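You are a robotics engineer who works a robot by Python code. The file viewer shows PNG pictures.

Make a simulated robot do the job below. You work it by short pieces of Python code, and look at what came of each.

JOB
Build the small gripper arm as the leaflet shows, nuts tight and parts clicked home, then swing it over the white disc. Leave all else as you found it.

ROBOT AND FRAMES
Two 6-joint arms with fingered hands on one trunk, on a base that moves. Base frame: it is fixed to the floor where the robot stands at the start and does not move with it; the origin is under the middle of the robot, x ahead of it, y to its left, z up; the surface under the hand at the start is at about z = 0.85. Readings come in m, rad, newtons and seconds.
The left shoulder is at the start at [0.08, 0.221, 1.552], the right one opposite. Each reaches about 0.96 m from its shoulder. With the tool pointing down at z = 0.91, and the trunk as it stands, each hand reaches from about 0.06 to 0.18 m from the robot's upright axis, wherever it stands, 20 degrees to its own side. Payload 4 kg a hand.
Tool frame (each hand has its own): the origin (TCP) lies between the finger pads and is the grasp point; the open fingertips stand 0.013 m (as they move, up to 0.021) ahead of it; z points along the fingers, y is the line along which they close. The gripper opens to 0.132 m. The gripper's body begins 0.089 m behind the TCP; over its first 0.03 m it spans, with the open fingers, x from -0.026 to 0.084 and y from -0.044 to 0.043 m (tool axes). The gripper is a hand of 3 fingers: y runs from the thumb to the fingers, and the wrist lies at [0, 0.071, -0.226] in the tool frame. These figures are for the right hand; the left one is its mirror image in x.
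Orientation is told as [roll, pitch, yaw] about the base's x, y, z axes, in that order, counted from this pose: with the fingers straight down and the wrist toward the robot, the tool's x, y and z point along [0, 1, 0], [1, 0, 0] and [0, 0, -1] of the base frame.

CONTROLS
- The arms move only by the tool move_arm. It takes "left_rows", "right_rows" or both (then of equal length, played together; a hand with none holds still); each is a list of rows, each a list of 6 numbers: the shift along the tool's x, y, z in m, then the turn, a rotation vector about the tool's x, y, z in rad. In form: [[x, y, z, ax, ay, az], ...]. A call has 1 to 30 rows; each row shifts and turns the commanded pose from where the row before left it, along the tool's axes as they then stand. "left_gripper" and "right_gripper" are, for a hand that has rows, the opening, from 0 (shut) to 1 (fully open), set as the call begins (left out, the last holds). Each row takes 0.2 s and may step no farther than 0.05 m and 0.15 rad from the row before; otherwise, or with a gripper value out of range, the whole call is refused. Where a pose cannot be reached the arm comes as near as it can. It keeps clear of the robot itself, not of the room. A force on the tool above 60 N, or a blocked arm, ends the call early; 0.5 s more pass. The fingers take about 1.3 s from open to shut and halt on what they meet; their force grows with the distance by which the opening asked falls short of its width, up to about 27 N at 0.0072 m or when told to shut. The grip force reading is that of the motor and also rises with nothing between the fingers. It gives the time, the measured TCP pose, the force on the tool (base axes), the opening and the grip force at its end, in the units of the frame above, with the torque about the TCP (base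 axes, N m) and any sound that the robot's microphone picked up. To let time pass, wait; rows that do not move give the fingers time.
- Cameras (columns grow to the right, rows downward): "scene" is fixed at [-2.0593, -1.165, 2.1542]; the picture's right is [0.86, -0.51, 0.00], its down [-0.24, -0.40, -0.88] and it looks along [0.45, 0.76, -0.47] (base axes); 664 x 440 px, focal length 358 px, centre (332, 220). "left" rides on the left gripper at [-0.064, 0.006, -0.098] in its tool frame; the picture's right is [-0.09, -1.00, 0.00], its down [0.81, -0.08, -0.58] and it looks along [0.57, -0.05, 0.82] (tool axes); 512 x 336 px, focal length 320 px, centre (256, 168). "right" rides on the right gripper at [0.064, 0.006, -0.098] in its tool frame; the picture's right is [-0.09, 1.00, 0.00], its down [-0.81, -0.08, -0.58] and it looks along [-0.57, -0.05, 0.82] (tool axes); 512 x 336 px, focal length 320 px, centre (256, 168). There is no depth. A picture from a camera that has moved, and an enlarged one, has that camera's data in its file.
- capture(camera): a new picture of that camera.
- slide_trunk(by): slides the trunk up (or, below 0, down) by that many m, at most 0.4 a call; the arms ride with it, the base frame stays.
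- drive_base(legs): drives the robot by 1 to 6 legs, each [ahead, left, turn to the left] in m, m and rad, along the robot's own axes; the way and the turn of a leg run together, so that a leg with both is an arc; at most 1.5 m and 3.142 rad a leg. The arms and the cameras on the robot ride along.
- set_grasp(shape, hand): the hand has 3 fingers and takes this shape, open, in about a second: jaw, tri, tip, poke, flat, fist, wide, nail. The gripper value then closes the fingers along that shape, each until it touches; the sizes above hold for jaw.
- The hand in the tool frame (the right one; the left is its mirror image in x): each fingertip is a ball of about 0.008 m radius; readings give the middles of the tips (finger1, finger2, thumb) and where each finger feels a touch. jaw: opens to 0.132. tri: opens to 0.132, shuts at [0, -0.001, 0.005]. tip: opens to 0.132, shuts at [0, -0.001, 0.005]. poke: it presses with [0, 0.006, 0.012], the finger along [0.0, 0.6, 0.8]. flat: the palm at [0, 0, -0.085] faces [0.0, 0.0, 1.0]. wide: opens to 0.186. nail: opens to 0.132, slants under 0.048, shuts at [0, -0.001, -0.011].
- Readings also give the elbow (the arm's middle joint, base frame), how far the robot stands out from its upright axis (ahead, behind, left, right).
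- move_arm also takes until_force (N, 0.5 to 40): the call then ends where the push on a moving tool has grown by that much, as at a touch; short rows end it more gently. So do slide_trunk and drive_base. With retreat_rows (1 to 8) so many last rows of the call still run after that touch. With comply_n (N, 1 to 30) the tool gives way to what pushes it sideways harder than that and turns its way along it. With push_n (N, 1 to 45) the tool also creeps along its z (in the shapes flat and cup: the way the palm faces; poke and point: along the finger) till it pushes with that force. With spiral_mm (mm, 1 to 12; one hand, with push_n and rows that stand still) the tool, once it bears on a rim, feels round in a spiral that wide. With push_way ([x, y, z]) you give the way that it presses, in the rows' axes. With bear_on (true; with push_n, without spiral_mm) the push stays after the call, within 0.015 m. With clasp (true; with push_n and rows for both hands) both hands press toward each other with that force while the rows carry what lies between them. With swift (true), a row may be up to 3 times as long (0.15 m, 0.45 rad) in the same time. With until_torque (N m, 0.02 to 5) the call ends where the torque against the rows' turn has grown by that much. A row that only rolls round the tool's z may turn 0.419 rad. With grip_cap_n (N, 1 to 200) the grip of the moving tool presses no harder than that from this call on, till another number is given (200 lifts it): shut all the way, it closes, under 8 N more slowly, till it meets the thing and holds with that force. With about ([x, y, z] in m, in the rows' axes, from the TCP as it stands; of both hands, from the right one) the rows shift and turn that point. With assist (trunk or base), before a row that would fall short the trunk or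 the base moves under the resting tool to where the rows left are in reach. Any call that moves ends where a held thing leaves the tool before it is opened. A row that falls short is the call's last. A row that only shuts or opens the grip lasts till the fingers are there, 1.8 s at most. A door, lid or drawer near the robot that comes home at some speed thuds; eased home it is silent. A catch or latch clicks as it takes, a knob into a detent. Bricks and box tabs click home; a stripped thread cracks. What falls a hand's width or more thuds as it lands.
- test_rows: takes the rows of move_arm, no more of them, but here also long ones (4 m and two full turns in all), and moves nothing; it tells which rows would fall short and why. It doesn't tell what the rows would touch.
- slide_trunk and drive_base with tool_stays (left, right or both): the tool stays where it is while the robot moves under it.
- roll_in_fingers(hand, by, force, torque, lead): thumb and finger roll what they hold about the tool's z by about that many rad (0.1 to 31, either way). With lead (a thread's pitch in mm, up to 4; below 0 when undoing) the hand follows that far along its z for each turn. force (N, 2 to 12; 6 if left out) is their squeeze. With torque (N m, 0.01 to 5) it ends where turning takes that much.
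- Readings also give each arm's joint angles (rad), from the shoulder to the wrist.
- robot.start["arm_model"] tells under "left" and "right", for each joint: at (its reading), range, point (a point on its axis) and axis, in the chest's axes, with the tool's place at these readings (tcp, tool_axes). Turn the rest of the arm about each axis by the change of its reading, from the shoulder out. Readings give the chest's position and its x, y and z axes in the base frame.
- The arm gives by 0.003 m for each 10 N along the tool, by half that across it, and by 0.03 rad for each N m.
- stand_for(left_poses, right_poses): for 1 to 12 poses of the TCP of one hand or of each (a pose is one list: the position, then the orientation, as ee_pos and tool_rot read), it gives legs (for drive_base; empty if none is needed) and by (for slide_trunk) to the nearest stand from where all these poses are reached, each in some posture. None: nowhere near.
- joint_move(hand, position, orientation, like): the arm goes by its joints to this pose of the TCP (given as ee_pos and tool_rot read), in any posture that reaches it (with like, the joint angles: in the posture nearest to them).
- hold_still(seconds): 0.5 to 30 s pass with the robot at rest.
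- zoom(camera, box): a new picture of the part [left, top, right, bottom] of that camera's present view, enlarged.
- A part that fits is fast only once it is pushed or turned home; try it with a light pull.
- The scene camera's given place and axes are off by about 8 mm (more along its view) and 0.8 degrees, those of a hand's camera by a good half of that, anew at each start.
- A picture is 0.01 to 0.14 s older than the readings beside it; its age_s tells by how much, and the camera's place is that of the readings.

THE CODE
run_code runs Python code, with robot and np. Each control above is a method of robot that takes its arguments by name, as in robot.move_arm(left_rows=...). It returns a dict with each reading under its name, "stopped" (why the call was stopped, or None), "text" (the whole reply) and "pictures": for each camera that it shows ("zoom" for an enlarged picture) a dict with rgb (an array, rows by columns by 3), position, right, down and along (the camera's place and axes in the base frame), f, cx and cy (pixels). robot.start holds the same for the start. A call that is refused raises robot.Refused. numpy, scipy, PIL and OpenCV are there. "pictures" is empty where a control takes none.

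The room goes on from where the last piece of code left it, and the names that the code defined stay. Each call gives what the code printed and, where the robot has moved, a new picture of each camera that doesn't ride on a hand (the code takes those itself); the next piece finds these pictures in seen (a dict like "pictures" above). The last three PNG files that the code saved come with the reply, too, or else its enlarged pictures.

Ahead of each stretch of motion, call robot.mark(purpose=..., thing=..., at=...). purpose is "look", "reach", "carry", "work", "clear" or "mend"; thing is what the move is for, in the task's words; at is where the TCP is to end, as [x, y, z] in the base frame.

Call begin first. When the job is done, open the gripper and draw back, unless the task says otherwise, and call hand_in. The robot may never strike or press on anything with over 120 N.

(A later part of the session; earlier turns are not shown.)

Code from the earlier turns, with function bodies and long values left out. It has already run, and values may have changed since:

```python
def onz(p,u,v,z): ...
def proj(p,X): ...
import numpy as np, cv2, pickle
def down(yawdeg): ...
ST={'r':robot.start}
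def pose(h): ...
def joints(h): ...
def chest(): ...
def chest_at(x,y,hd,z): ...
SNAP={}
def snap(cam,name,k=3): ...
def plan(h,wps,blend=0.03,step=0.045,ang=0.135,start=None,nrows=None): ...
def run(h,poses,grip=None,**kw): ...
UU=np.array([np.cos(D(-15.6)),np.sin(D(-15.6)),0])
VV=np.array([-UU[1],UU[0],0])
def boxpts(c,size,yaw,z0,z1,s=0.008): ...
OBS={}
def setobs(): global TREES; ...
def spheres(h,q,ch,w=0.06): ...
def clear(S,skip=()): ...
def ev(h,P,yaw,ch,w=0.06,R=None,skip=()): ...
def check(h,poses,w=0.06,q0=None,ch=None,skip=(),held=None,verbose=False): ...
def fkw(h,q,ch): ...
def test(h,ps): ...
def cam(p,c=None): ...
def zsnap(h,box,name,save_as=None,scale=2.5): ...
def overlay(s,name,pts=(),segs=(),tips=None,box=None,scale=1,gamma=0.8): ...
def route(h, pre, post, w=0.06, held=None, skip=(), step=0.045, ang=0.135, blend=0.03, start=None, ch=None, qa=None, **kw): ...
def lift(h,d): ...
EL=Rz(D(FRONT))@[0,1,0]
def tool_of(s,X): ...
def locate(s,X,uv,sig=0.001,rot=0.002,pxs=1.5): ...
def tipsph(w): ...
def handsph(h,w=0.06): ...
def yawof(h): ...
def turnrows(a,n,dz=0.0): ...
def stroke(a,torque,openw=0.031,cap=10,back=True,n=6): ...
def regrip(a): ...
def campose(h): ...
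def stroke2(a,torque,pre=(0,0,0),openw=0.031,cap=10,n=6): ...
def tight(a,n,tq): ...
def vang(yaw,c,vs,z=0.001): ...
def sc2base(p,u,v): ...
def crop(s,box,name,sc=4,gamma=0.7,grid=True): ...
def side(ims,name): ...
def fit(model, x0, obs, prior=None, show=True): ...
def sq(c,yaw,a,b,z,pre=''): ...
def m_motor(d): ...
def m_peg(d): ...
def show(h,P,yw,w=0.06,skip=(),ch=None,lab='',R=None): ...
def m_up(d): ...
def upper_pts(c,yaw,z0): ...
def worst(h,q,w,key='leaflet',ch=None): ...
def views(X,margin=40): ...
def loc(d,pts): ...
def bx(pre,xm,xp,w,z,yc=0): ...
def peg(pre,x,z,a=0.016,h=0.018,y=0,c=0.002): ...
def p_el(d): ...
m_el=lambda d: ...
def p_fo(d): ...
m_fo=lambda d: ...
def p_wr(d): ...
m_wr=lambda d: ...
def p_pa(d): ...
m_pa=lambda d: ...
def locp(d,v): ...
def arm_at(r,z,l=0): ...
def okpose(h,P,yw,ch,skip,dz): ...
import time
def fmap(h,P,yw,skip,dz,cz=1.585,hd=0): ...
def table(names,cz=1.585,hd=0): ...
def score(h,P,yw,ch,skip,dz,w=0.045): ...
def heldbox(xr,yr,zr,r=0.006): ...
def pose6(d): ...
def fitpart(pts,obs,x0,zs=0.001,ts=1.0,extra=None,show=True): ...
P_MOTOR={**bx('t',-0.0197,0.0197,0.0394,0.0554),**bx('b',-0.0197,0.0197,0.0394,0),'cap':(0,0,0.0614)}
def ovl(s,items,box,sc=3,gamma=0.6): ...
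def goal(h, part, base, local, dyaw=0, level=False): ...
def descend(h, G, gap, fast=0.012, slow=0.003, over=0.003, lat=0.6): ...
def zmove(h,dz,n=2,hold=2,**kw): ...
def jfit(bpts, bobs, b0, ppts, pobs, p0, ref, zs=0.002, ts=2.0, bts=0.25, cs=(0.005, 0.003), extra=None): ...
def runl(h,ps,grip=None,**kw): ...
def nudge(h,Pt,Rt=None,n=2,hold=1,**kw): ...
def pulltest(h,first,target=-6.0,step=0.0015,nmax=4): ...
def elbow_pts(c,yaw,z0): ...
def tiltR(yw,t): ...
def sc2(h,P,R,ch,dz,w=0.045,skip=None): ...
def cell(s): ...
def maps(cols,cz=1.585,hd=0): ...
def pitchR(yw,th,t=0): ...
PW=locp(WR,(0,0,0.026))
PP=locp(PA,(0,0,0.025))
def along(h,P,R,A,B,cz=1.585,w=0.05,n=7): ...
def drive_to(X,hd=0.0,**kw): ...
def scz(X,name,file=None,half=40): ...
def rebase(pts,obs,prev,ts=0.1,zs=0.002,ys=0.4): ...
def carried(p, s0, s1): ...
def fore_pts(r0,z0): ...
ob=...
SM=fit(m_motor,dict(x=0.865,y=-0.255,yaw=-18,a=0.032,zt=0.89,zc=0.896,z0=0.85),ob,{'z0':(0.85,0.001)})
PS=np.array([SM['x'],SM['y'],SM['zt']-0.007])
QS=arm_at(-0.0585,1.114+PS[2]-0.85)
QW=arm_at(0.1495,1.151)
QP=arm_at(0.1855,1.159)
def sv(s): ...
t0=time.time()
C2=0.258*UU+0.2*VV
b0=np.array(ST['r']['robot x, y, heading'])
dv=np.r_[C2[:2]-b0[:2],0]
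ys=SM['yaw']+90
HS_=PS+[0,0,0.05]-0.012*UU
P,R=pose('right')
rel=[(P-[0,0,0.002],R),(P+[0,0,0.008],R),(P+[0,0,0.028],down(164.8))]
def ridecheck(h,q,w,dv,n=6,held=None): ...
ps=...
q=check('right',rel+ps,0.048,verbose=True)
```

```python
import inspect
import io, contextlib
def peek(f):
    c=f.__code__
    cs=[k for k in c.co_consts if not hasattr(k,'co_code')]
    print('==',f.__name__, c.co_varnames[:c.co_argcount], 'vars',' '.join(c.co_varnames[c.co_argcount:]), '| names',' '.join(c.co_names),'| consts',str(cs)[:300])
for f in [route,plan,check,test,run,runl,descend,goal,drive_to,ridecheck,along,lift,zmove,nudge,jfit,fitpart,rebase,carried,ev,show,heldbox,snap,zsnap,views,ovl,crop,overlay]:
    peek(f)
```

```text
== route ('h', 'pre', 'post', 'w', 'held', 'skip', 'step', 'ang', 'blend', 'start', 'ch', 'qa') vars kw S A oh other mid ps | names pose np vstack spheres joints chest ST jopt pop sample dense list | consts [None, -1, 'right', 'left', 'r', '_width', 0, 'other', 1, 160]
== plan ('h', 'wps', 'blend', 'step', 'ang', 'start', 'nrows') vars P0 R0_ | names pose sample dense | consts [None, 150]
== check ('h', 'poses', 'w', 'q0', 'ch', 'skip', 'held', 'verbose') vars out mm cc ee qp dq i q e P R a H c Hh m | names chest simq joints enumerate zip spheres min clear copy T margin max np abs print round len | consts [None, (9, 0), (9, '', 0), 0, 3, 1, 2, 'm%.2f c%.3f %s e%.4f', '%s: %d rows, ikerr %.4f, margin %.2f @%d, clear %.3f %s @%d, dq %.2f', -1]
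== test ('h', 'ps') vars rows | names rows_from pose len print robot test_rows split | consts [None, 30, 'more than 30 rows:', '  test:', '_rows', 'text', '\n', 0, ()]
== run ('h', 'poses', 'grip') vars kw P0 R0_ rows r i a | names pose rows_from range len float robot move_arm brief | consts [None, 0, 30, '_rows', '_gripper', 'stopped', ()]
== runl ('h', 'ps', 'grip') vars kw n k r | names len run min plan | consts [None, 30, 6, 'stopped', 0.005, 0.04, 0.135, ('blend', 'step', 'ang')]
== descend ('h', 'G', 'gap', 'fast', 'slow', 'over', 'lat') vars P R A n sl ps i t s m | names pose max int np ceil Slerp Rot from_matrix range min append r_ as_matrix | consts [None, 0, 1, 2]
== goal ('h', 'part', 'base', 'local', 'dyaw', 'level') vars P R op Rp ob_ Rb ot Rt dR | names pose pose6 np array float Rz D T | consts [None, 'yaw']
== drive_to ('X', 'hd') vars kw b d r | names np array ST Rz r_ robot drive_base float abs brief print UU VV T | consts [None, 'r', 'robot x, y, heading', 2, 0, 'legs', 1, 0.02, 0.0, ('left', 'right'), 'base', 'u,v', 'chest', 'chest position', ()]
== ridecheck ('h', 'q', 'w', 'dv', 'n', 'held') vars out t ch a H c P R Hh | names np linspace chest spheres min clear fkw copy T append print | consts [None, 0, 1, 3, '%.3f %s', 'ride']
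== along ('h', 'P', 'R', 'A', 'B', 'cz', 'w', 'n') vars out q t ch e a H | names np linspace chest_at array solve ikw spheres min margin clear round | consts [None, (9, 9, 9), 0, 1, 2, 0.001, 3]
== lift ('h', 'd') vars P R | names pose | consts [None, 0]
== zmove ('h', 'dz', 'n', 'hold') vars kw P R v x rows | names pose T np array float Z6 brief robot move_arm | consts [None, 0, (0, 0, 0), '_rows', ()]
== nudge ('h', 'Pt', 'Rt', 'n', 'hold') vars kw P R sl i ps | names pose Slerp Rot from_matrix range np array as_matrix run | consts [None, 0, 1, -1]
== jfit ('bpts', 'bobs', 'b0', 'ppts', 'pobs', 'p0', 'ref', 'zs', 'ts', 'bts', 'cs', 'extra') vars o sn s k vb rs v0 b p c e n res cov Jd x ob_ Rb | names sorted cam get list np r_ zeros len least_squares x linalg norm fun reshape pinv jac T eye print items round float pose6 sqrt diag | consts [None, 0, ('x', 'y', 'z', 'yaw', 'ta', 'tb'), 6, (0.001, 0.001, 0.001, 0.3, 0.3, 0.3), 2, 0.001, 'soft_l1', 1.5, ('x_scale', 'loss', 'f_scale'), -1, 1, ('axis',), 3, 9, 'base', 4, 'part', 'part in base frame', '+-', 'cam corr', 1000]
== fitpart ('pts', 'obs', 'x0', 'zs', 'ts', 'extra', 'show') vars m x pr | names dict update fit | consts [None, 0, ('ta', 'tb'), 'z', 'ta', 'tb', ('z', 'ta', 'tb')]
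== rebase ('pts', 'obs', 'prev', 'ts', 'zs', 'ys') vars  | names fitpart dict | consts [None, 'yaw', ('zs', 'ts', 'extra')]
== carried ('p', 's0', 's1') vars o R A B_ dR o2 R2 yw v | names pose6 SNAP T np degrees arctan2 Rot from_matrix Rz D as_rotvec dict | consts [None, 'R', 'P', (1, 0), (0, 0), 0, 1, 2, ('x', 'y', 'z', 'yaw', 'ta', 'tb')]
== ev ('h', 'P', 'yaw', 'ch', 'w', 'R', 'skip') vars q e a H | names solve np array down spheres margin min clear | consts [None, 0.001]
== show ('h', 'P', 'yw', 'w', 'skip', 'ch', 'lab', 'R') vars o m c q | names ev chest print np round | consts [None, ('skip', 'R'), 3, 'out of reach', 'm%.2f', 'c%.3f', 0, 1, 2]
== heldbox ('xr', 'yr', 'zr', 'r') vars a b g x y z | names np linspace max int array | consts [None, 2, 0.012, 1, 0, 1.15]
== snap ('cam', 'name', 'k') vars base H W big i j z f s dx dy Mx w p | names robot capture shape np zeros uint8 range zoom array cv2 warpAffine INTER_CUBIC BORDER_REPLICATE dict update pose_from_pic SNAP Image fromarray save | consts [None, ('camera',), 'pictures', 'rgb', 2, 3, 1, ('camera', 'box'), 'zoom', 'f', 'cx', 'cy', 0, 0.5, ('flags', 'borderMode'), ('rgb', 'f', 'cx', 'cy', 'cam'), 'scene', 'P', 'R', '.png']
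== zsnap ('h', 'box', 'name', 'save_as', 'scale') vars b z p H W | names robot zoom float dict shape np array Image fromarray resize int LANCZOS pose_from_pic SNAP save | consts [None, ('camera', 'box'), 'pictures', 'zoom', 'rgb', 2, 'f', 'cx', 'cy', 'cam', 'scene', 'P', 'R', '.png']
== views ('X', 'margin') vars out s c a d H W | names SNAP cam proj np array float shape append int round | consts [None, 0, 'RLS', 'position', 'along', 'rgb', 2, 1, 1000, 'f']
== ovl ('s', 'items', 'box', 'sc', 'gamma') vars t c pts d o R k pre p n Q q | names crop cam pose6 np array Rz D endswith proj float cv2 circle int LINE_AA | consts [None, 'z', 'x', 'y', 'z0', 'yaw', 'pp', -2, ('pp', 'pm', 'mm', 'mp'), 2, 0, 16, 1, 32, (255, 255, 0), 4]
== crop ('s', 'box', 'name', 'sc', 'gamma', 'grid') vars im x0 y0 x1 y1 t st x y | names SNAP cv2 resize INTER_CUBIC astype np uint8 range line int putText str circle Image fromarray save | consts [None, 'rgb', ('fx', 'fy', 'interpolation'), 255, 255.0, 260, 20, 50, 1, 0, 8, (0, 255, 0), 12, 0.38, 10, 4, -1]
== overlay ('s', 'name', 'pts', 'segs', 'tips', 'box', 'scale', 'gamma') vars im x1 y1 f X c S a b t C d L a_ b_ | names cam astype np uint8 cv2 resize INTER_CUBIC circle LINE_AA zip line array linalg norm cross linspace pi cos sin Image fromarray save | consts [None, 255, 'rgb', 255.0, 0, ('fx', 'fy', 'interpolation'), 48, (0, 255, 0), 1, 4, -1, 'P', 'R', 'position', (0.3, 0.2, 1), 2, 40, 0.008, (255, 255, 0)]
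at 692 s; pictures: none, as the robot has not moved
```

```python
for k in ['SM','WR','PA','PS','QS','PW','QW','PP','QP','EB','FO','ELB','FOB']:
    v=globals().get(k)
    print(k, {a:(round(float(b),4) if np.isscalar(b) else np.round(b,4)) for a,b in v.items()} if isinstance(v,dict) else v)
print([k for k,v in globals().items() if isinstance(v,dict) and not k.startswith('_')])
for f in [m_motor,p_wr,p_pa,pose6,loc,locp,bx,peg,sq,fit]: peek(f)
```

```text
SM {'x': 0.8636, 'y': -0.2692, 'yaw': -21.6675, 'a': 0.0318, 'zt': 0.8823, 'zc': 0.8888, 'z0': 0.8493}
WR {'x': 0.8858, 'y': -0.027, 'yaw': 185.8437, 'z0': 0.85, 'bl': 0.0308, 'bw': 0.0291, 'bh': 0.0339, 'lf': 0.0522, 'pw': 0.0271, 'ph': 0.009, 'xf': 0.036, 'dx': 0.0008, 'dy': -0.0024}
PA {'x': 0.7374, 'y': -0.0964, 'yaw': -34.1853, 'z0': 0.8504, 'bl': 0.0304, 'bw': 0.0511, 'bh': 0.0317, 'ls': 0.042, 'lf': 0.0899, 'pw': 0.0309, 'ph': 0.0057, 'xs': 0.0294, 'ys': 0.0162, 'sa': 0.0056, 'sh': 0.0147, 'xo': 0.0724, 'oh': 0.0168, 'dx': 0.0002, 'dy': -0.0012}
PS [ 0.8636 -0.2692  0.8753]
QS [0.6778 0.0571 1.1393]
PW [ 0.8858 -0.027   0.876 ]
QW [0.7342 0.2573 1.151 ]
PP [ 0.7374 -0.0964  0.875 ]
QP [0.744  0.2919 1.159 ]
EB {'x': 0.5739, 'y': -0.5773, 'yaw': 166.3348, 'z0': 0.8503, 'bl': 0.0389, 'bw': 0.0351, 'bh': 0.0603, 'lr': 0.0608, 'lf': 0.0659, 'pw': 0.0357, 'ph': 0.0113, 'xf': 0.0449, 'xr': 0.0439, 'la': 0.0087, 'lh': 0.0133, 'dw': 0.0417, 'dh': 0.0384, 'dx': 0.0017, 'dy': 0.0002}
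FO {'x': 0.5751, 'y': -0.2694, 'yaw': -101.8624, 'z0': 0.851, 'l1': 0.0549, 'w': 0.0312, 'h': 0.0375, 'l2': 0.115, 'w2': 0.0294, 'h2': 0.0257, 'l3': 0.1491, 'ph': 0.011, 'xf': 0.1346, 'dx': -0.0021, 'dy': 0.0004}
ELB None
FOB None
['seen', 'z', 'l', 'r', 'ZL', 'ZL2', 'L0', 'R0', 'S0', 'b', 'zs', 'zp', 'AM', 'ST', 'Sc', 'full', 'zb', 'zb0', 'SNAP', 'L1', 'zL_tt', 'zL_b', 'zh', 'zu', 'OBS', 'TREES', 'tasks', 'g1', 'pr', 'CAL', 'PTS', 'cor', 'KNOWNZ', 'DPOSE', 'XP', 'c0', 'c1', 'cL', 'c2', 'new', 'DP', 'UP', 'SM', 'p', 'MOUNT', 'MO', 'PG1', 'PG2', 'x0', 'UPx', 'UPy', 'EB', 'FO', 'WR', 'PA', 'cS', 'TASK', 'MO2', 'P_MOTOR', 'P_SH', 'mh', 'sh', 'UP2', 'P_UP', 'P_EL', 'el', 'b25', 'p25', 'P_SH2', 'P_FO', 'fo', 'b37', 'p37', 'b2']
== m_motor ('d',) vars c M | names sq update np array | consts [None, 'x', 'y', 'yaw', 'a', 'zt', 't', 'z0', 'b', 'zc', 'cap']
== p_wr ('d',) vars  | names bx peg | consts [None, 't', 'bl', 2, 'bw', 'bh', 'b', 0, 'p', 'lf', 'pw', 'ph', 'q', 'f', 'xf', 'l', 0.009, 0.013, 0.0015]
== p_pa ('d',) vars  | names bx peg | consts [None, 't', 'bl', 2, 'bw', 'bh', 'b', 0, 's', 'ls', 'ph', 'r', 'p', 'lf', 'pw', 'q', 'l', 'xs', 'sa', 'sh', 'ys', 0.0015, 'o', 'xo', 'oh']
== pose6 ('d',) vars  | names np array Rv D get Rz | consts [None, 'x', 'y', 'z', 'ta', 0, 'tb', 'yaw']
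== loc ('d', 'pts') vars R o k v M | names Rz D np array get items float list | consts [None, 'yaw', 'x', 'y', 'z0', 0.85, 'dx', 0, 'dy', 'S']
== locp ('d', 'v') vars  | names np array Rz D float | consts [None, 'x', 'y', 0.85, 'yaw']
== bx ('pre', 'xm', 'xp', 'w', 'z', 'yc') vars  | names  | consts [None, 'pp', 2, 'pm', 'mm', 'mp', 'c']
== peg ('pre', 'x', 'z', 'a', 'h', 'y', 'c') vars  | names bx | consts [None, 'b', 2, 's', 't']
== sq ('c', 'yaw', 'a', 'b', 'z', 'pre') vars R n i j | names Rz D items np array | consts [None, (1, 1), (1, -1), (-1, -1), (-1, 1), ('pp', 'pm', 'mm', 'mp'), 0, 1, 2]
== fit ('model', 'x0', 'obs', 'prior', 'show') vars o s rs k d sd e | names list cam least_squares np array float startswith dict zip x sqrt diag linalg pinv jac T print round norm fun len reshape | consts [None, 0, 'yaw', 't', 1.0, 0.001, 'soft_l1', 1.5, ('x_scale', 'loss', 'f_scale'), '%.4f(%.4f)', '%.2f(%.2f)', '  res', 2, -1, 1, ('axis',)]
at 692 s; pictures: none, as the robot has not moved
```

```python
import os,glob
print(sorted(glob.glob('*.png'),key=os.path.getmtime)[-400:][:80], os.getcwd())
print(pose('right'), pose('left'), ST['r'].keys())
print(ST['r']['text'][:1500])
```

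```text
['l0.png', 'r0.png', 'z1.png', 'z2.png', 'z3.png', 'R0.png', 'L0.png', 'L1.png', 'R1.png', 'L2.png', 'R2.png', 'R3.png', 'R4.png', 'R5.png', 'L3.png', 'R6.png', 'L4.png', 'R7.png', 'R8.png', 'R9.png', 'R10.png', 'R11.png', 'R12.png', 'R13.png', 'R14.png', 'R15.png', 'L5.png', 'L6.png', 'c.png', 'R16.png', 'L7.png', 'R17.png', 'R18.png', 'R19.png', 'R20.png', 'b.png', 'R21.png', 'R22.png', 'R23.png', 'L8.png', 'R24.png', 'L9.png', 'L10.png', 'R25.png', 'R26.png', 'R27.png', 'R28.png', 'R29.png', 'S1.png', 'R30.png', 'R31.png', 'L11.png', 'z0.png', 'R32.png', 'R33.png', 'L12.png', 'R34.png', 'R35.png', 'R36.png', 'R37.png', 'S2.png', 'R38.png', 'S3.png', 'R39.png', 'a.png'] /workdir/runs/start0
(array([0.7044, 0.1472, 1.1443]), array([[-0.245 , -0.9692, -0.0251],
       [-0.969 ,  0.244 ,  0.0393],
       [-0.032 ,  0.034 , -0.9989]])) (array([0.8345, 0.6574, 1.0809]), array([[-0.4913, -0.871 , -0.0021],
       [-0.871 ,  0.4913,  0.0023],
       [-0.001 ,  0.003 , -1.    ]])) dict_keys(['stopped', 'text', 'clock', 'left_ee_pos', 'left_tool_rot', 'left_ft_force', 'left_mean force', 'left_moment', 'left_width', 'left_finger_force', 'left_shape', 'left_fingertips', 'left_joint angles', 'left_elbow', 'right_ee_pos', 'right_tool_rot', 'right_ft_force', 'right_mean force', 'right_moment', 'right_width', 'right_finger_force', 'right_shape', 'right_fingertips', 'right_touch', 'right_joint angles', 'right_elbow', "right joints allow a turn about the tool's z of", 'trunk travel left (down, up)', 'robot x, y, heading', 'stands out', 'chest position', 'chest axes', 'pictures'])
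clock: 691.6
left_ee_pos: [0.8345, 0.6574, 1.0809]
left_tool_rot: [-0.001, -0.003, 2.628]
left_ft_force: [0.6, 0.5, 0.5]
left_mean force: [0.33, 0.38, 0.39]
left_moment: [-0.01, 0.01, 0.05]
left_width: 0.132
left_finger_force: 0.0
left_shape: jaw
left_fingertips: [[-0.0115, 0.0741, 0.0052], [0.0117, 0.0746, 0.0052], [0.0005, -0.0745, 0.0037]]
left_joint angles: [0.286, 0.281, 0.0, 1.616, 0.494, -1.396, 2.368]
left_elbow: [0.4514, 0.5939, 1.234]
right_ee_pos: [0.7044, 0.1472, 1.1443]
right_tool_rot: [-0.032, -0.034, 2.895]
right_ft_force: [-1.9, 1.2, -5.1]
right_mean force: [-2.36, 1.67, -5.47]
right_moment: [-0.05, -0.13, -0.03]
right_width: 0.0281
right_finger_force: 26.9
right_shape: tip
right_fingertips: [[0.0121, 0.0219, 0.0049], [-0.0122, 0.0222, 0.0054], [0.0008, -0.0206, 0.0029]]
right_touch: [[0.0123, 0.0167, 0.0048], [-0.0102, 0.0164, 0.0041], [0.0004, -0.0154, 0.0046]]
right_joint angles: [-0.127, -0.058, 0.0, 2.239, -0.211, -1.543, -2.801]
right_elbow: [0.3372, 0.1098, 1.2095]
right joints allow a turn about the tool's z of: [0.873, -0.175]
trunk travel left (down, up): [-0.837, 0.003]
robot x, y, heading: [0.2436, 0.3301, 0.017]
stands out: [0.68, 0.29, 0.416, 0.3]
chest position: [0.2425, 0.3299, 1.5838]
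chest axes: [[0.9999, 0.0152, -0.0022], [-0.0152, 0.9999, -0.0005], [0.0022, 0.0005, 1.0]]
at 692 s; pictures: none, as the robot has not moved
```

View /workdir/runs/start0/z1.png

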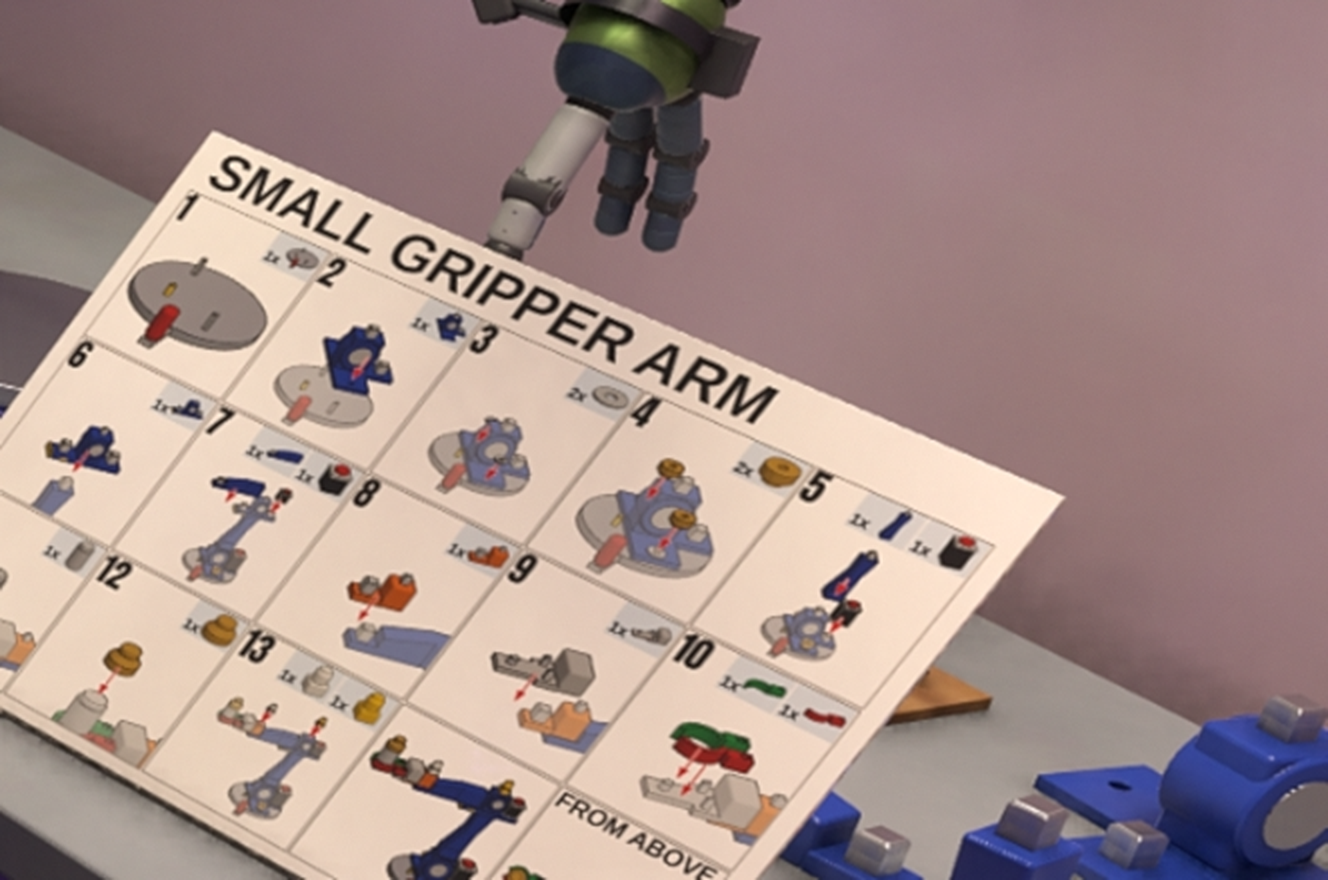

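View /workdir/runs/start0/z2.png

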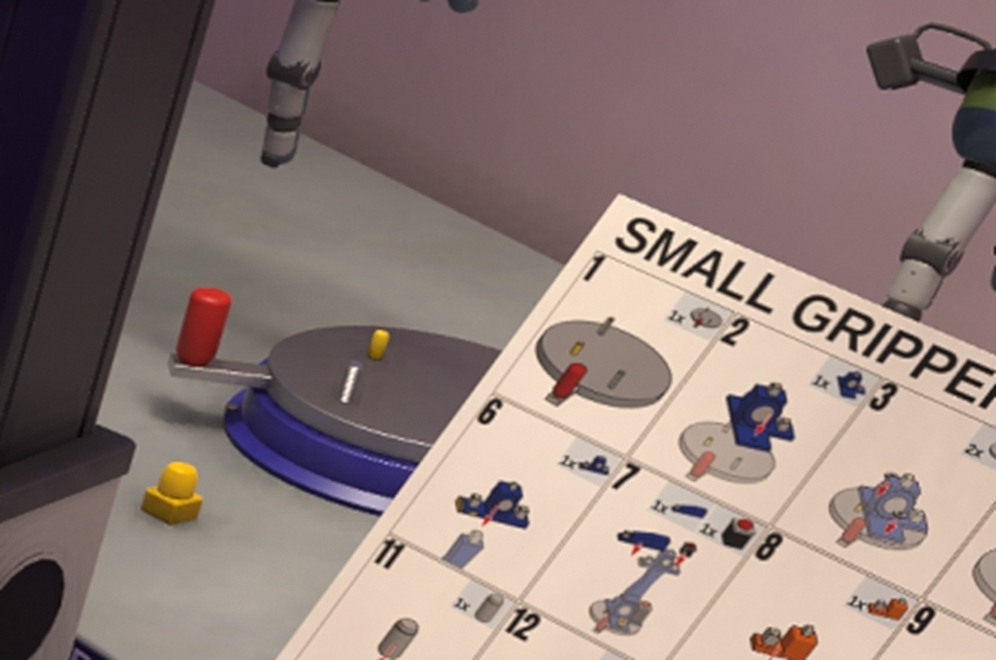

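View /workdir/runs/start0/z3.png

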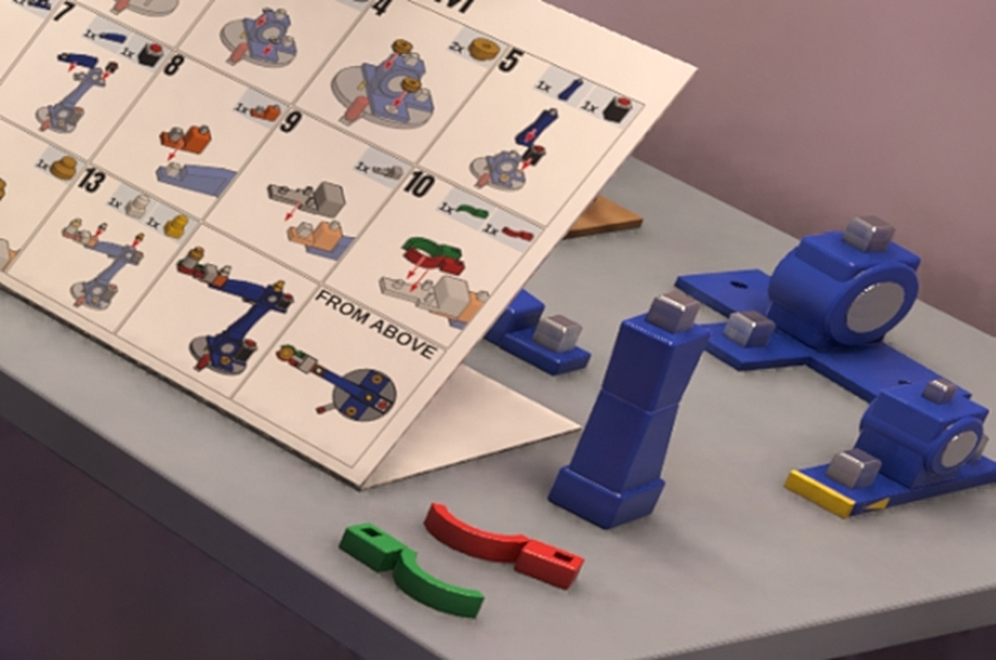

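View /workdir/runs/start0/R39.png

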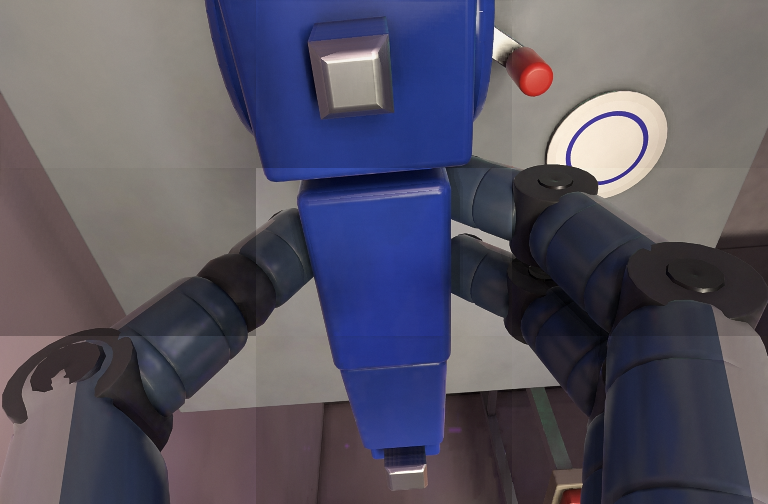

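```python
print(len(rel),len(ps)); 
for P,R in rel: print(P)
dv=np.array([C2[0]-0.2436,C2[1]-0.3301,0]); print(dv)
chC2=chest_at(C2[0],C2[1],0,1.585)
for z in (1.06,1.08,1.10,1.12,1.15):
  for yw in (68.3,90,110):
    W=np.array([PS[0]-dv[0],PS[1]-dv[1],z])
    show('right',W,yw,w=0.05,lab='W')
```

```text
3 15
[0.7044 0.1472 1.1423]
[0.7044 0.1472 1.1523]
[0.7044 0.1472 1.1723]
[ 0.0587 -0.2068  0.    ]
W right 68.3 [ 0.805 -0.062  1.06 ] m0.16 c0.045 elbow [ 0.22  0.38  0.    1.41 -0.72 -1.85 -1.59]
W right 90 [ 0.805 -0.062  1.06 ] m0.37 c0.046 elbow [ 0.22  0.31  0.    1.52 -0.68 -1.64 -1.89]
W right 110 [ 0.805 -0.062  1.06 ] m0.56 c0.052 elbow [ 0.24  0.25  0.    1.6  -0.57 -1.45 -2.2 ]
W right 68.3 [ 0.805 -0.062  1.08 ] m0.12 c0.052 elbow [ 0.22  0.39  0.    1.45 -0.73 -1.89 -1.62]
W right 90 [ 0.805 -0.062  1.08 ] m0.33 c0.054 elbow [ 0.22  0.32  0.    1.56 -0.69 -1.68 -1.93]
W right 110 [ 0.805 -0.062  1.08 ] m0.51 c0.060 elbow [ 0.24  0.26  0.    1.65 -0.57 -1.49 -2.23]
W right 68.3 [ 0.805 -0.062  1.1  ] m0.08 c0.058 elbow [ 0.22  0.4   0.    1.5  -0.74 -1.93 -1.66]
W right 90 [ 0.805 -0.062  1.1  ] m0.28 c0.061 elbow [ 0.22  0.33  0.    1.6  -0.69 -1.72 -1.96]
W right 110 [ 0.805 -0.062  1.1  ] m0.47 c0.068 elbow [ 0.24  0.27  0.    1.69 -0.57 -1.54 -2.26]
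W right 68.3 [ 0.805 -0.062  1.12 ] m0.04 c0.064 elbow [ 0.22  0.42  0.    1.54 -0.76 -1.97 -1.7 ]
W right 90 [ 0.805 -0.062  1.12 ] m0.24 c0.067 elbow [ 0.22  0.35  0.    1.64 -0.7  -1.76 -2.  ]
W right 110 [ 0.805 -0.062  1.12 ] m0.42 c0.074 elbow [ 0.24  0.29  0.    1.73 -0.57 -1.59 -2.28]
W right 68.3 [ 0.805 -0.062  1.15 ] out of reach
W right 90 [ 0.805 -0.062  1.15 ] m0.18 c0.075 elbow [ 0.22  0.38  0.    1.69 -0.71 -1.82 -2.05]
W right 110 [ 0.805 -0.062  1.15 ] m0.35 c0.082 elbow [ 0.24  0.32  0.    1.78 -0.57 -1.65 -2.33]
at 692 s; pictures: none, as the robot has not moved
```

```python
P0,R0_=pose('right')
W=np.array([PS[0]-dv[0],PS[1]-dv[1],1.07])
st=rel[-1]
pre=[(st[0]+[0.004,0.0,0.022],st[1])]
post=[(W,down(80))]
ps=route('right',pre,post,w=0.05,start=st)
allp=list(rel)+list(ps)
out=check('right',allp,w=0.05,verbose=True)
test('right',allp)
print(type(out))
```

```text
0 [0.7044 0.1472 1.1423] [-0.13 -0.05  0.    2.23 -0.21 -1.55 -2.81] m0.20 c0.007 fore e0.0000
1 [0.7044 0.1472 1.1523] [-0.13 -0.04  0.    2.25 -0.21 -1.58 -2.81] m0.19 c0.007 fore e0.0000
2 [0.7044 0.1472 1.1723] [-0.16 -0.02  0.    2.29 -0.28 -1.63 -2.81] m0.19 c0.013 fore e0.0000
3 [0.7166 0.1455 1.1891] [-0.16  0.05  0.    2.27 -0.3  -1.69 -2.8 ] m0.20 c0.021 elbow e0.0000
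4 [0.7442 0.1384 1.1924] [-0.14  0.15  0.    2.17 -0.37 -1.74 -2.74] m0.26 c0.028 elbow e0.0000
5 [0.7651 0.1282 1.1911] [-0.13  0.22  0.    2.08 -0.43 -1.77 -2.66] m0.24 c0.029 elbow e0.0000
6 [0.78   0.1144 1.1877] [-0.1   0.26  0.    2.   -0.48 -1.78 -2.58] m0.23 c0.034 elbow e0.0000
7 [0.7892 0.0971 1.1809] [-0.07  0.28  0.    1.95 -0.53 -1.78 -2.49] m0.22 c0.039 elbow e0.0000
8 [0.7933 0.0767 1.1702] [-0.04  0.28  0.    1.91 -0.58 -1.78 -2.41] m0.23 c0.042 elbow e0.0000
9 [0.7932 0.054  1.1558] [ 0.    0.26  0.    1.88 -0.61 -1.76 -2.31] m0.25 c0.043 elbow e0.0000
10 [0.7906 0.0305 1.1387] [ 0.05  0.25  0.    1.85 -0.64 -1.74 -2.21] m0.26 c0.046 elbow e0.0000
11 [0.7879 0.0071 1.1201] [ 0.09  0.23  0.    1.81 -0.66 -1.73 -2.11] m0.28 c0.053 elbow e0.0000
12 [ 0.7878 -0.0153  1.1016] [ 0.14  0.24  0.    1.74 -0.68 -1.72 -2.  ] m0.28 c0.058 elbow e0.0000
13 [ 0.7922 -0.0365  1.0852] [ 0.18  0.27  0.    1.65 -0.7  -1.73 -1.9 ] m0.28 c0.052 elbow e0.0000
14 [ 0.7997 -0.0536  1.0743] [ 0.21  0.32  0.    1.55 -0.71 -1.75 -1.81] m0.26 c0.049 elbow e0.0000
15 [ 0.805  -0.0624  1.07  ] [ 0.22  0.35  0.    1.49 -0.71 -1.76 -1.77] m0.25 c0.049 elbow e0.0000
right: 16 rows, ikerr 0.0000, margin 0.19 @1, clear 0.007 fore @0, dq 0.11
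  test: every row is in reach
<class 'numpy.ndarray'>
at 692 s; pictures: scene
```

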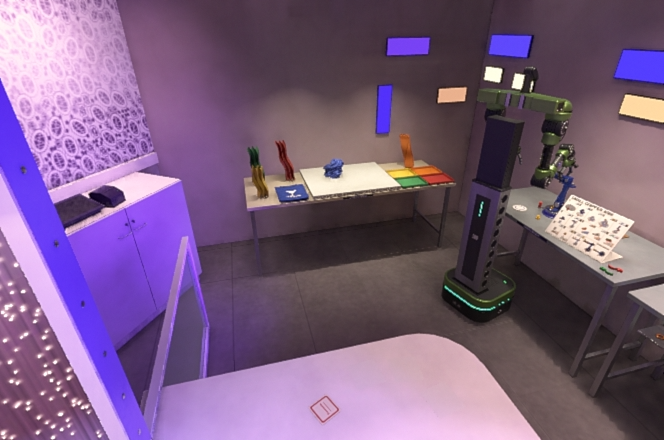

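```python
qW=out[-1] if out.ndim==2 else out
print(qW)
ridecheck('right',qW,0.05,dv,n=8)
ridecheck('left',joints('left'),0.132,dv,n=8)
for z in (1.0,0.95,0.92,0.8753):
    show('right',np.array([PS[0],PS[1],z]),68.3,w=0.05,ch=chC2,lab='SM',skip=('smotor',))
show('right',QS+[0,0,0.04],164.3,w=0.032,ch=chC2,lab='QS')
show('right',QS,164.3,w=0.032,ch=chC2,lab='QS')
print('wall u',0.975,'SM u',PS@UU)
```

```text
[ 0.2204  0.3484  0.      1.491  -0.7128 -1.7574 -1.7699]
right ride ['0.049 elbow', '0.061 elbow', '0.076 elbow', '0.071 leaflet', '0.062 wall', '0.046 wall', '0.030 wall', '0.014 wall']
left ride ['0.257 wall', '0.241 wall', '0.225 wall', '0.209 wall', '0.193 wall', '0.177 wall', '0.161 wall', '0.145 wall']
SM right 68.3 [ 0.864 -0.269  1.   ] m0.29 c0.011 wall [ 0.21  0.37  0.    1.24 -0.7  -1.72 -1.47]
SM right 68.3 [ 0.864 -0.269  0.95 ] m0.41 c0.011 wall [ 0.21  0.4   0.    1.06 -0.69 -1.6  -1.37]
SM right 68.3 [ 0.864 -0.269  0.92 ] m0.49 c0.011 wall [ 0.21  0.43  0.    0.92 -0.69 -1.51 -1.3 ]
SM right 68.3 [ 0.864 -0.269  0.875] m0.59 c0.011 wall [ 0.21  0.52  0.    0.63 -0.71 -1.36 -1.17]
QS right 164.3 [0.678 0.057 1.179] m0.18 c0.010 elbow [-0.66 -0.09  0.    2.39 -0.56 -1.8  -2.48]
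QS right 164.3 [0.678 0.057 1.139] m0.25 c0.004 elbow [-0.66 -0.16  0.    2.32 -0.54 -1.68 -2.41]
wall u 0.975 SM u 0.9042116207067639
at 692 s; pictures: none, as the robot has not moved
```

```python
for th in (-12,-8,8,12):
    R=pitchR(68.3,th); print('th',th,'z axis',R[:,2])
    for z in (0.98,0.92,0.8753):
        show('right',np.array([PS[0],PS[1],z]),68.3,w=0.05,ch=chC2,lab='SM',skip=('smotor',),R=R)
    R=pitchR(164.3,th)
    show('right',QS+[0,0,0.045],164.3,w=0.032,ch=chC2,lab='QS',R=R)
    show('right',QS,164.3,w=0.032,ch=chC2,lab='QS',R=R)
```

```text
th -12 z axis [-0.0769 -0.1932 -0.9781]
SM right 68.3 [ 0.864 -0.269  0.98 ] m0.29 c0.008 wall [ 0.12  0.42  0.    1.05 -0.88 -1.71 -1.34]
SM right 68.3 [ 0.864 -0.269  0.92 ] m0.44 c0.008 wall [ 0.12  0.5   0.    0.74 -0.87 -1.56 -1.16]
SM right 68.3 [ 0.864 -0.269  0.875] out of reach
QS right 164.3 [0.678 0.057 1.184] m0.14 c0.010 elbow [-0.8  -0.18  0.    2.43 -0.77 -1.66 -2.38]
QS right 164.3 [0.678 0.057 1.139] m0.23 c0.004 elbow [-0.8  -0.25  0.    2.34 -0.76 -1.55 -2.27]
th -8 z axis [-0.0515 -0.1293 -0.9903]
SM right 68.3 [ 0.864 -0.269  0.98 ] m0.31 c0.009 wall [ 0.15  0.4   0.    1.1  -0.82 -1.7  -1.37]
SM right 68.3 [ 0.864 -0.269  0.92 ] m0.46 c0.009 wall [ 0.15  0.47  0.    0.82 -0.81 -1.55 -1.21]
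SM right 68.3 [ 0.864 -0.269  0.875] m0.36 c0.009 wall [ 0.15  0.62  0.    0.39 -0.83 -1.36 -1.01]
QS right 164.3 [0.678 0.057 1.184] m0.14 c0.011 elbow [-0.75 -0.15  0.    2.42 -0.69 -1.71 -2.42]
QS right 164.3 [0.678 0.057 1.139] m0.23 c0.004 elbow [-0.75 -0.22  0.    2.34 -0.69 -1.59 -2.32]
th 8 z axis [ 0.0515  0.1293 -0.9903]
SM right 68.3 [ 0.864 -0.269  0.98 ] m0.36 c0.013 wall [ 0.27  0.36  0.    1.23 -0.56 -1.65 -1.49]
SM right 68.3 [ 0.864 -0.269  0.92 ] m0.53 c0.013 wall [ 0.27  0.4   0.    0.99 -0.56 -1.48 -1.38]
SM right 68.3 [ 0.864 -0.269  0.875] m0.69 c0.013 wall [ 0.27  0.47  0.    0.73 -0.58 -1.32 -1.28]
QS right 164.3 [0.678 0.057 1.184] m0.09 c0.017 elbow [-0.57 -0.01  0.    2.35 -0.43 -1.92 -2.53]
QS right 164.3 [0.678 0.057 1.139] m0.23 c0.004 elbow [-0.57 -0.09  0.    2.28 -0.42 -1.78 -2.47]
th 12 z axis [ 0.0769  0.1932 -0.9781]
SM right 68.3 [ 0.864 -0.269  0.98 ] m0.37 c0.014 wall [ 0.3   0.36  0.    1.24 -0.49 -1.63 -1.52]
SM right 68.3 [ 0.864 -0.269  0.92 ] m0.55 c0.014 wall [ 0.3   0.39  0.    1.01 -0.49 -1.46 -1.42]
SM right 68.3 [ 0.864 -0.269  0.875] m0.71 c0.014 wall [ 0.3   0.46  0.    0.76 -0.51 -1.3  -1.33]
QS right 164.3 [0.678 0.057 1.184] m0.04 c0.018 elbow [-0.54  0.02  0.    2.33 -0.38 -1.97 -2.55]
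QS right 164.3 [0.678 0.057 1.139] m0.18 c0.004 elbow [-0.54 -0.06  0.    2.25 -0.36 -1.83 -2.49]
at 692 s; pictures: none, as the robot has not moved
```

```python
for th in (-12,-7,7,12):
    R=tiltR(68.3,th); print('th',th,'z axis',R[:,2])
    for z in (0.98,0.92,0.8753):
        show('right',np.array([PS[0],PS[1],z]),68.3,w=0.05,ch=chC2,lab='SM',skip=('smotor',),R=R)
    R=tiltR(164.3,th)
    show('right',QS+[0,0,0.045],164.3,w=0.032,ch=chC2,lab='QS',R=R)
    show('right',QS,164.3,w=0.032,ch=chC2,lab='QS',R=R)
```

```text
th -12 z axis [ 0.1932 -0.0769 -0.9781]
SM right 68.3 [ 0.864 -0.269  0.98 ] m0.45 c0.037 wall [ 0.19  0.24  0.    1.36 -0.72 -1.56 -1.32]
SM right 68.3 [ 0.864 -0.269  0.92 ] m0.59 c0.037 wall [ 0.19  0.27  0.    1.14 -0.73 -1.42 -1.19]
SM right 68.3 [ 0.864 -0.269  0.875] m0.71 c0.037 wall [ 0.19  0.33  0.    0.92 -0.76 -1.3  -1.08]
QS right 164.3 [0.678 0.057 1.184] m0.08 c0.015 elbow [-0.55 -0.19  0.    2.48 -0.37 -1.66 -2.4 ]
QS right 164.3 [0.678 0.057 1.139] m0.17 c0.004 elbow [-0.55 -0.27  0.    2.4  -0.37 -1.5  -2.34]
th -7 z axis [ 0.1132 -0.0451 -0.9925]
SM right 68.3 [ 0.864 -0.269  0.98 ] m0.39 c0.026 wall [ 0.2   0.29  0.    1.29 -0.71 -1.61 -1.37]
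SM right 68.3 [ 0.864 -0.269  0.92 ] m0.54 c0.026 wall [ 0.2   0.33  0.    1.07 -0.71 -1.47 -1.24]
SM right 68.3 [ 0.864 -0.269  0.875] m0.67 c0.026 wall [ 0.2   0.39  0.    0.83 -0.73 -1.34 -1.13]
QS right 164.3 [0.678 0.057 1.184] m0.11 c0.015 elbow [-0.6  -0.14  0.    2.45 -0.45 -1.73 -2.43]
QS right 164.3 [0.678 0.057 1.139] m0.20 c0.004 elbow [-0.6  -0.22  0.    2.37 -0.44 -1.58 -2.36]
th 7 z axis [-0.1132  0.0451 -0.9925]
SM right 68.3 [ 0.864 -0.269  0.98 ] m0.29 c-0.014 wall [ 0.22  0.47  0.    1.03 -0.68 -1.72 -1.48]
SM right 68.3 [ 0.864 -0.269  0.92 ] m0.47 c-0.014 wall [ 0.22  0.55  0.    0.72 -0.67 -1.53 -1.33]
SM right 68.3 [ 0.864 -0.269  0.875] out of reach
QS right 164.3 [0.678 0.057 1.184] m0.12 c0.013 elbow [-0.71 -0.03  0.    2.33 -0.66 -1.89 -2.55]
QS right 164.3 [0.678 0.057 1.139] m0.24 c0.005 elbow [-0.71 -0.1   0.    2.26 -0.64 -1.77 -2.46]
th 12 z axis [-0.1932  0.0769 -0.9781]
SM right 68.3 [ 0.864 -0.269  0.98 ] m0.27 c-0.033 wall [ 0.22  0.55  0.    0.89 -0.67 -1.73 -1.5 ]
SM right 68.3 [ 0.864 -0.269  0.92 ] m0.44 c-0.033 wall [ 0.22  0.68  0.    0.48 -0.66 -1.5  -1.32]
SM right 68.3 [ 0.864 -0.269  0.875] out of reach
QS right 164.3 [0.678 0.057 1.184] m0.08 c0.013 elbow [-0.75  0.01  0.    2.28 -0.74 -1.93 -2.6 ]
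QS right 164.3 [0.678 0.057 1.139] m0.19 c0.005 elbow [-0.75 -0.06  0.    2.21 -0.71 -1.82 -2.49]
at 692 s; pictures: none, as the robot has not moved
```

```python
W=np.array([PS[0]-dv[0],PS[1]-dv[1],1.06])-0.02*UU
post=[(W,tiltR(74,-7))]
ps=route('right',pre,post,w=0.05,start=st)
allp=list(rel)+list(ps)
qW=check('right',allp,w=0.05)
ridecheck('right',qW,0.05,dv,n=8)
test('right',allp)
robot.mark(purpose='clear',thing='forearm',at=[float(v) for v in rel[-1][0]])
r=run('right',[rel[0],rel[0],rel[0]],grip=0.048/0.132)
print(ST['r']['right_width'], ST['r']['right_mean force'])
```

```text
right: 17 rows, ikerr 0.0000, margin 0.18 @7, clear 0.007 fore @0, dq 0.11
right ride ['0.047 elbow', '0.059 elbow', '0.061 leaflet', '0.055 leaflet', '0.055 leaflet', '0.055 leaflet', '0.054 leaflet', '0.048 wall']
  test: every row is in reach
  > right joints allow a turn about the tool's z of: [0.873, -0.175]
 t=692.7 right pos [0.7044, 0.1473, 1.1448] rpy [ -2.1  -1.9 165.7] F [0.0, -0.4, 0.5] M [-0.01, 0.0, 0.02] w 0.0478 gf 0.2
    {'right_mean force': [0.01, 0.24, -0.55]}
0.0478 [0.01, 0.24, -0.55]
at 693 s; pictures: scene
```

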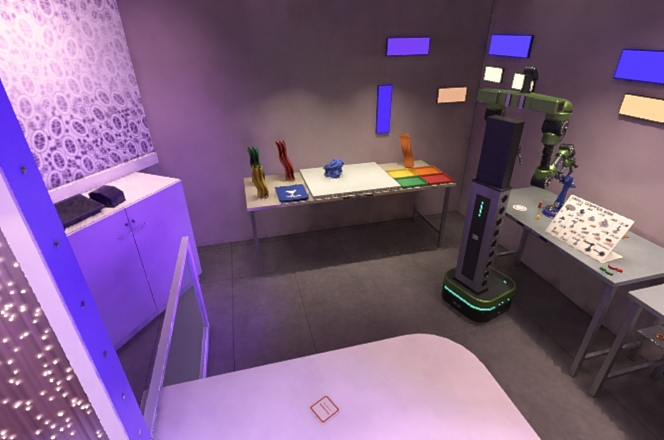

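```python
robot.mark(purpose='reach',thing='small motor',at=[float(v) for v in PS])
r=run('right',allp[1:],grip=0.052/0.132)
if not r['stopped']:
    drive_to(C2)
    snap('right','R40')
```

```text
> right joints allow a turn about the tool's z of: [0.349, -1.396]
 t=697.2 right pos [0.7861, -0.0583, 1.0614] rpy [-6.8  0.3 74.4] F [-0.1, 0.2, -0.7] M [0.0, 0.02, 0.03] w 0.0515 gf 0.0
 t=699.8 left pos [0.8911, 0.448, 1.0815] rpy [  0.1  -0.2 150.6] F [-0.6, 0.6, 0.7] M [-0.01, 0.02, -0.03] w 0.132 gf 0.1
 t=699.8 right pos [0.8427, -0.2669, 1.0614] rpy [-6.8  0.3 74.4] F [-0.3, 0.5, 0.3] M [0.0, 0.01, -0.02] w 0.0515 gf 0.1
base [0.3    0.1207 0.016 ] u,v [0.2565 0.1969] chest [0.2994, 0.1207, 1.5838]
at 700 s; pictures: scene, R40.png
```

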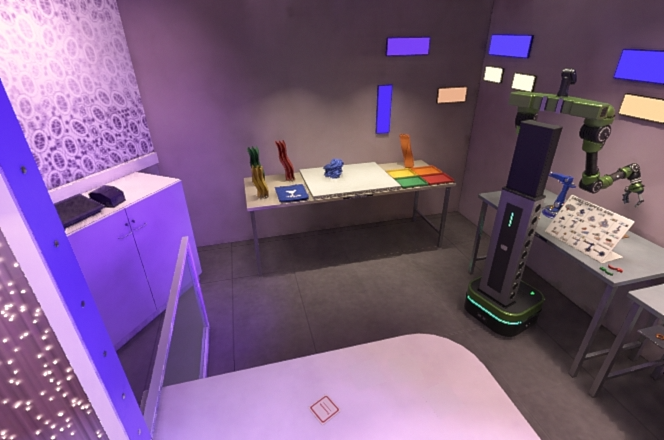

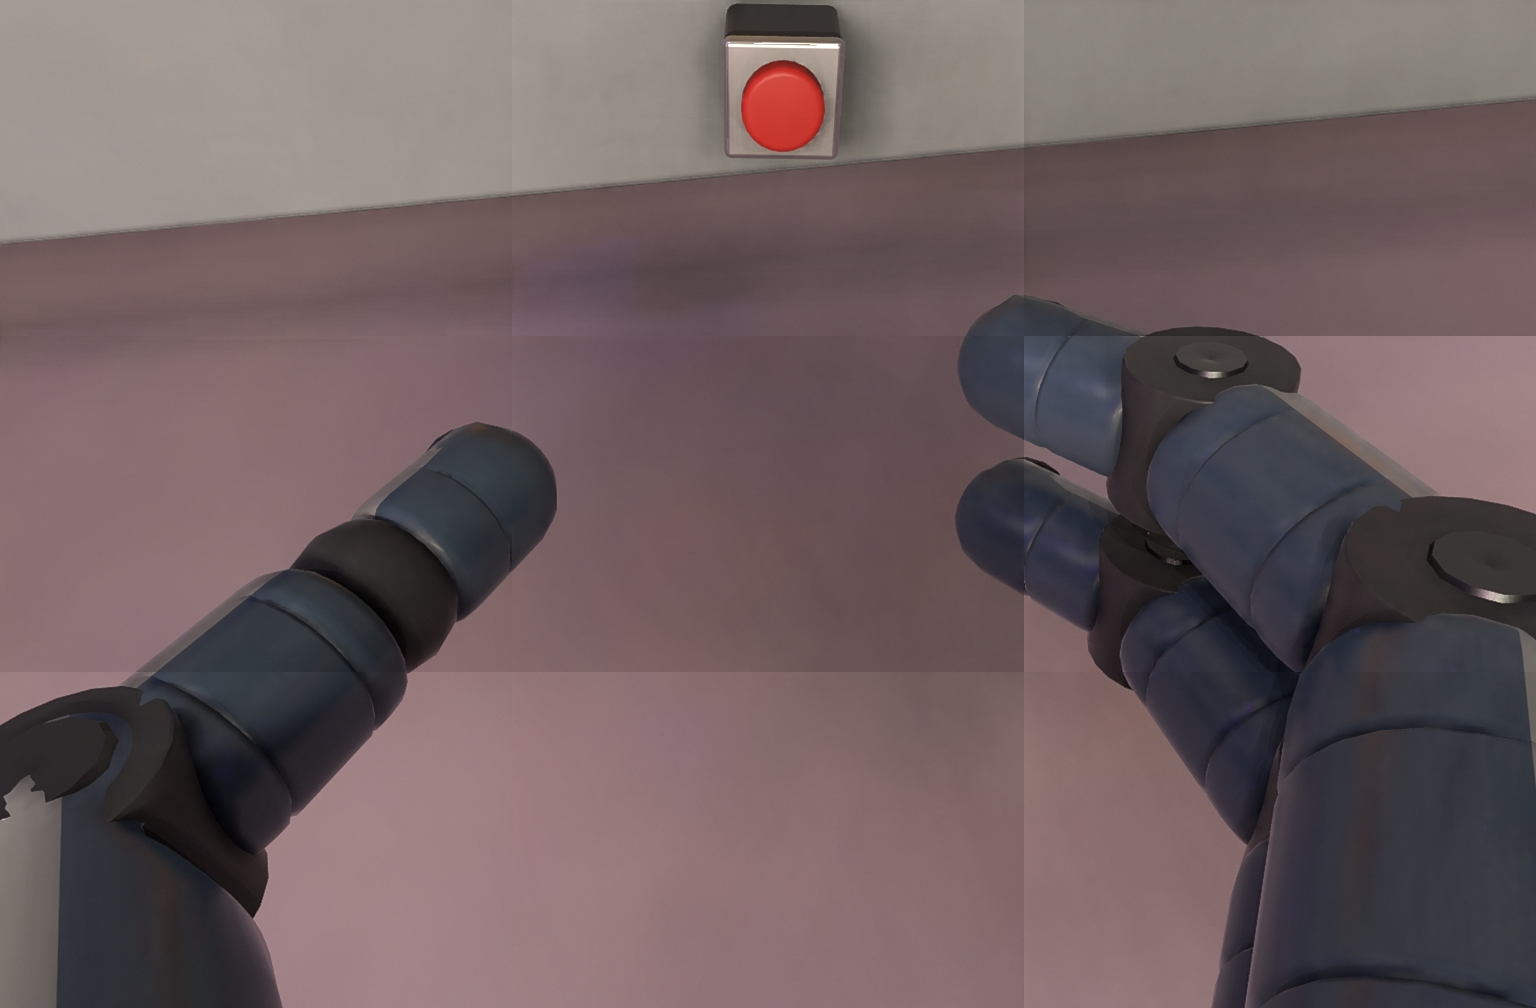

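```python
c=cam(SNAP['R40'])
M=m_motor(SM)
for k,v in M.items(): print(k,np.round(proj(c,v),1))
for uv in [(0,243),(760,172),(1535,100)]:
    X=onz(c,uv[0],uv[1],0.85); print(X, X@UU)
crop('R40',(680,0,900,190),'a.png',sc=5)
```

```text
tpp [831.4 170.5]
tpm [719.7 169.6]
tmm [716.8  51.4]
tmp [838.   52.6]
bpp [825.9 126.2]
bpm [723.3 125.3]
bmm [720.9  14.1]
bmp [831.5  15.2]
cap [776.7 122.5]
[ 0.8208 -0.5319  0.85  ] 0.9336269665033995
[ 0.8902 -0.2846  0.85  ] 0.9339653301500118
[ 0.9545 -0.0561  0.85  ] 0.9344031940338187
at 700 s; pictures: a.png
```

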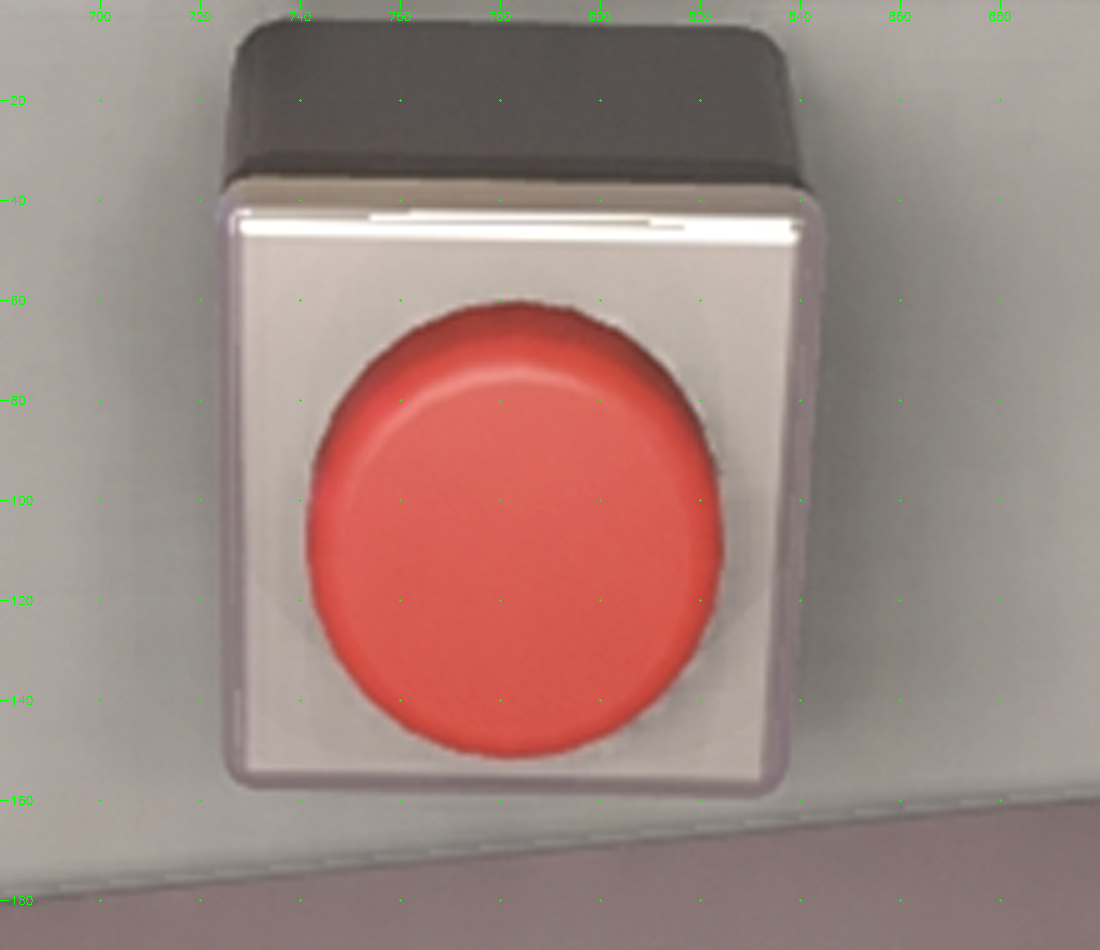

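```python
a=SM['a']
P_SM={**bx('t',-a/2,a/2,a,0.0325),**bx('b',-a/2+0.0005,a/2-0.0005,a-0.001,0),'cap':(0,0,0.0393)}
print(list(P_MOTOR.items())[:3])
obs=[('R40','tmm',723,42),('R40','tmp',845.5,44),('R40','tpp',838,159),('R40','tpm',724.5,157),('R40','cap',783,112),('R40','bmm',727,3),('R40','bmp',837,5)]
try:
    sm=fitpart(P_SM,obs,dict(x=SM['x'],y=SM['y'],z=0.85,yaw=SM['yaw']),ts=0.2)
except Exception as e:
    print('err',e)
```

```text
[('tpp', (0.0197, 0.0197, 0.0554)), ('tpm', (0.0197, -0.0197, 0.0554)), ('tmm', (-0.0197, -0.0197, 0.0554))]
{'ta': '0.05(0.19)', 'tb': '0.25(0.26)', 'x': '0.8612(0.0003)', 'y': '-0.2665(0.0002)', 'z': '0.8500(0.0009)', 'yaw': '-21.98(0.39)'}
  res [3.3 3.4 1.3 1.7 0.5 1.6 1. ]
at 700 s; pictures: none, as the robot has not moved
```

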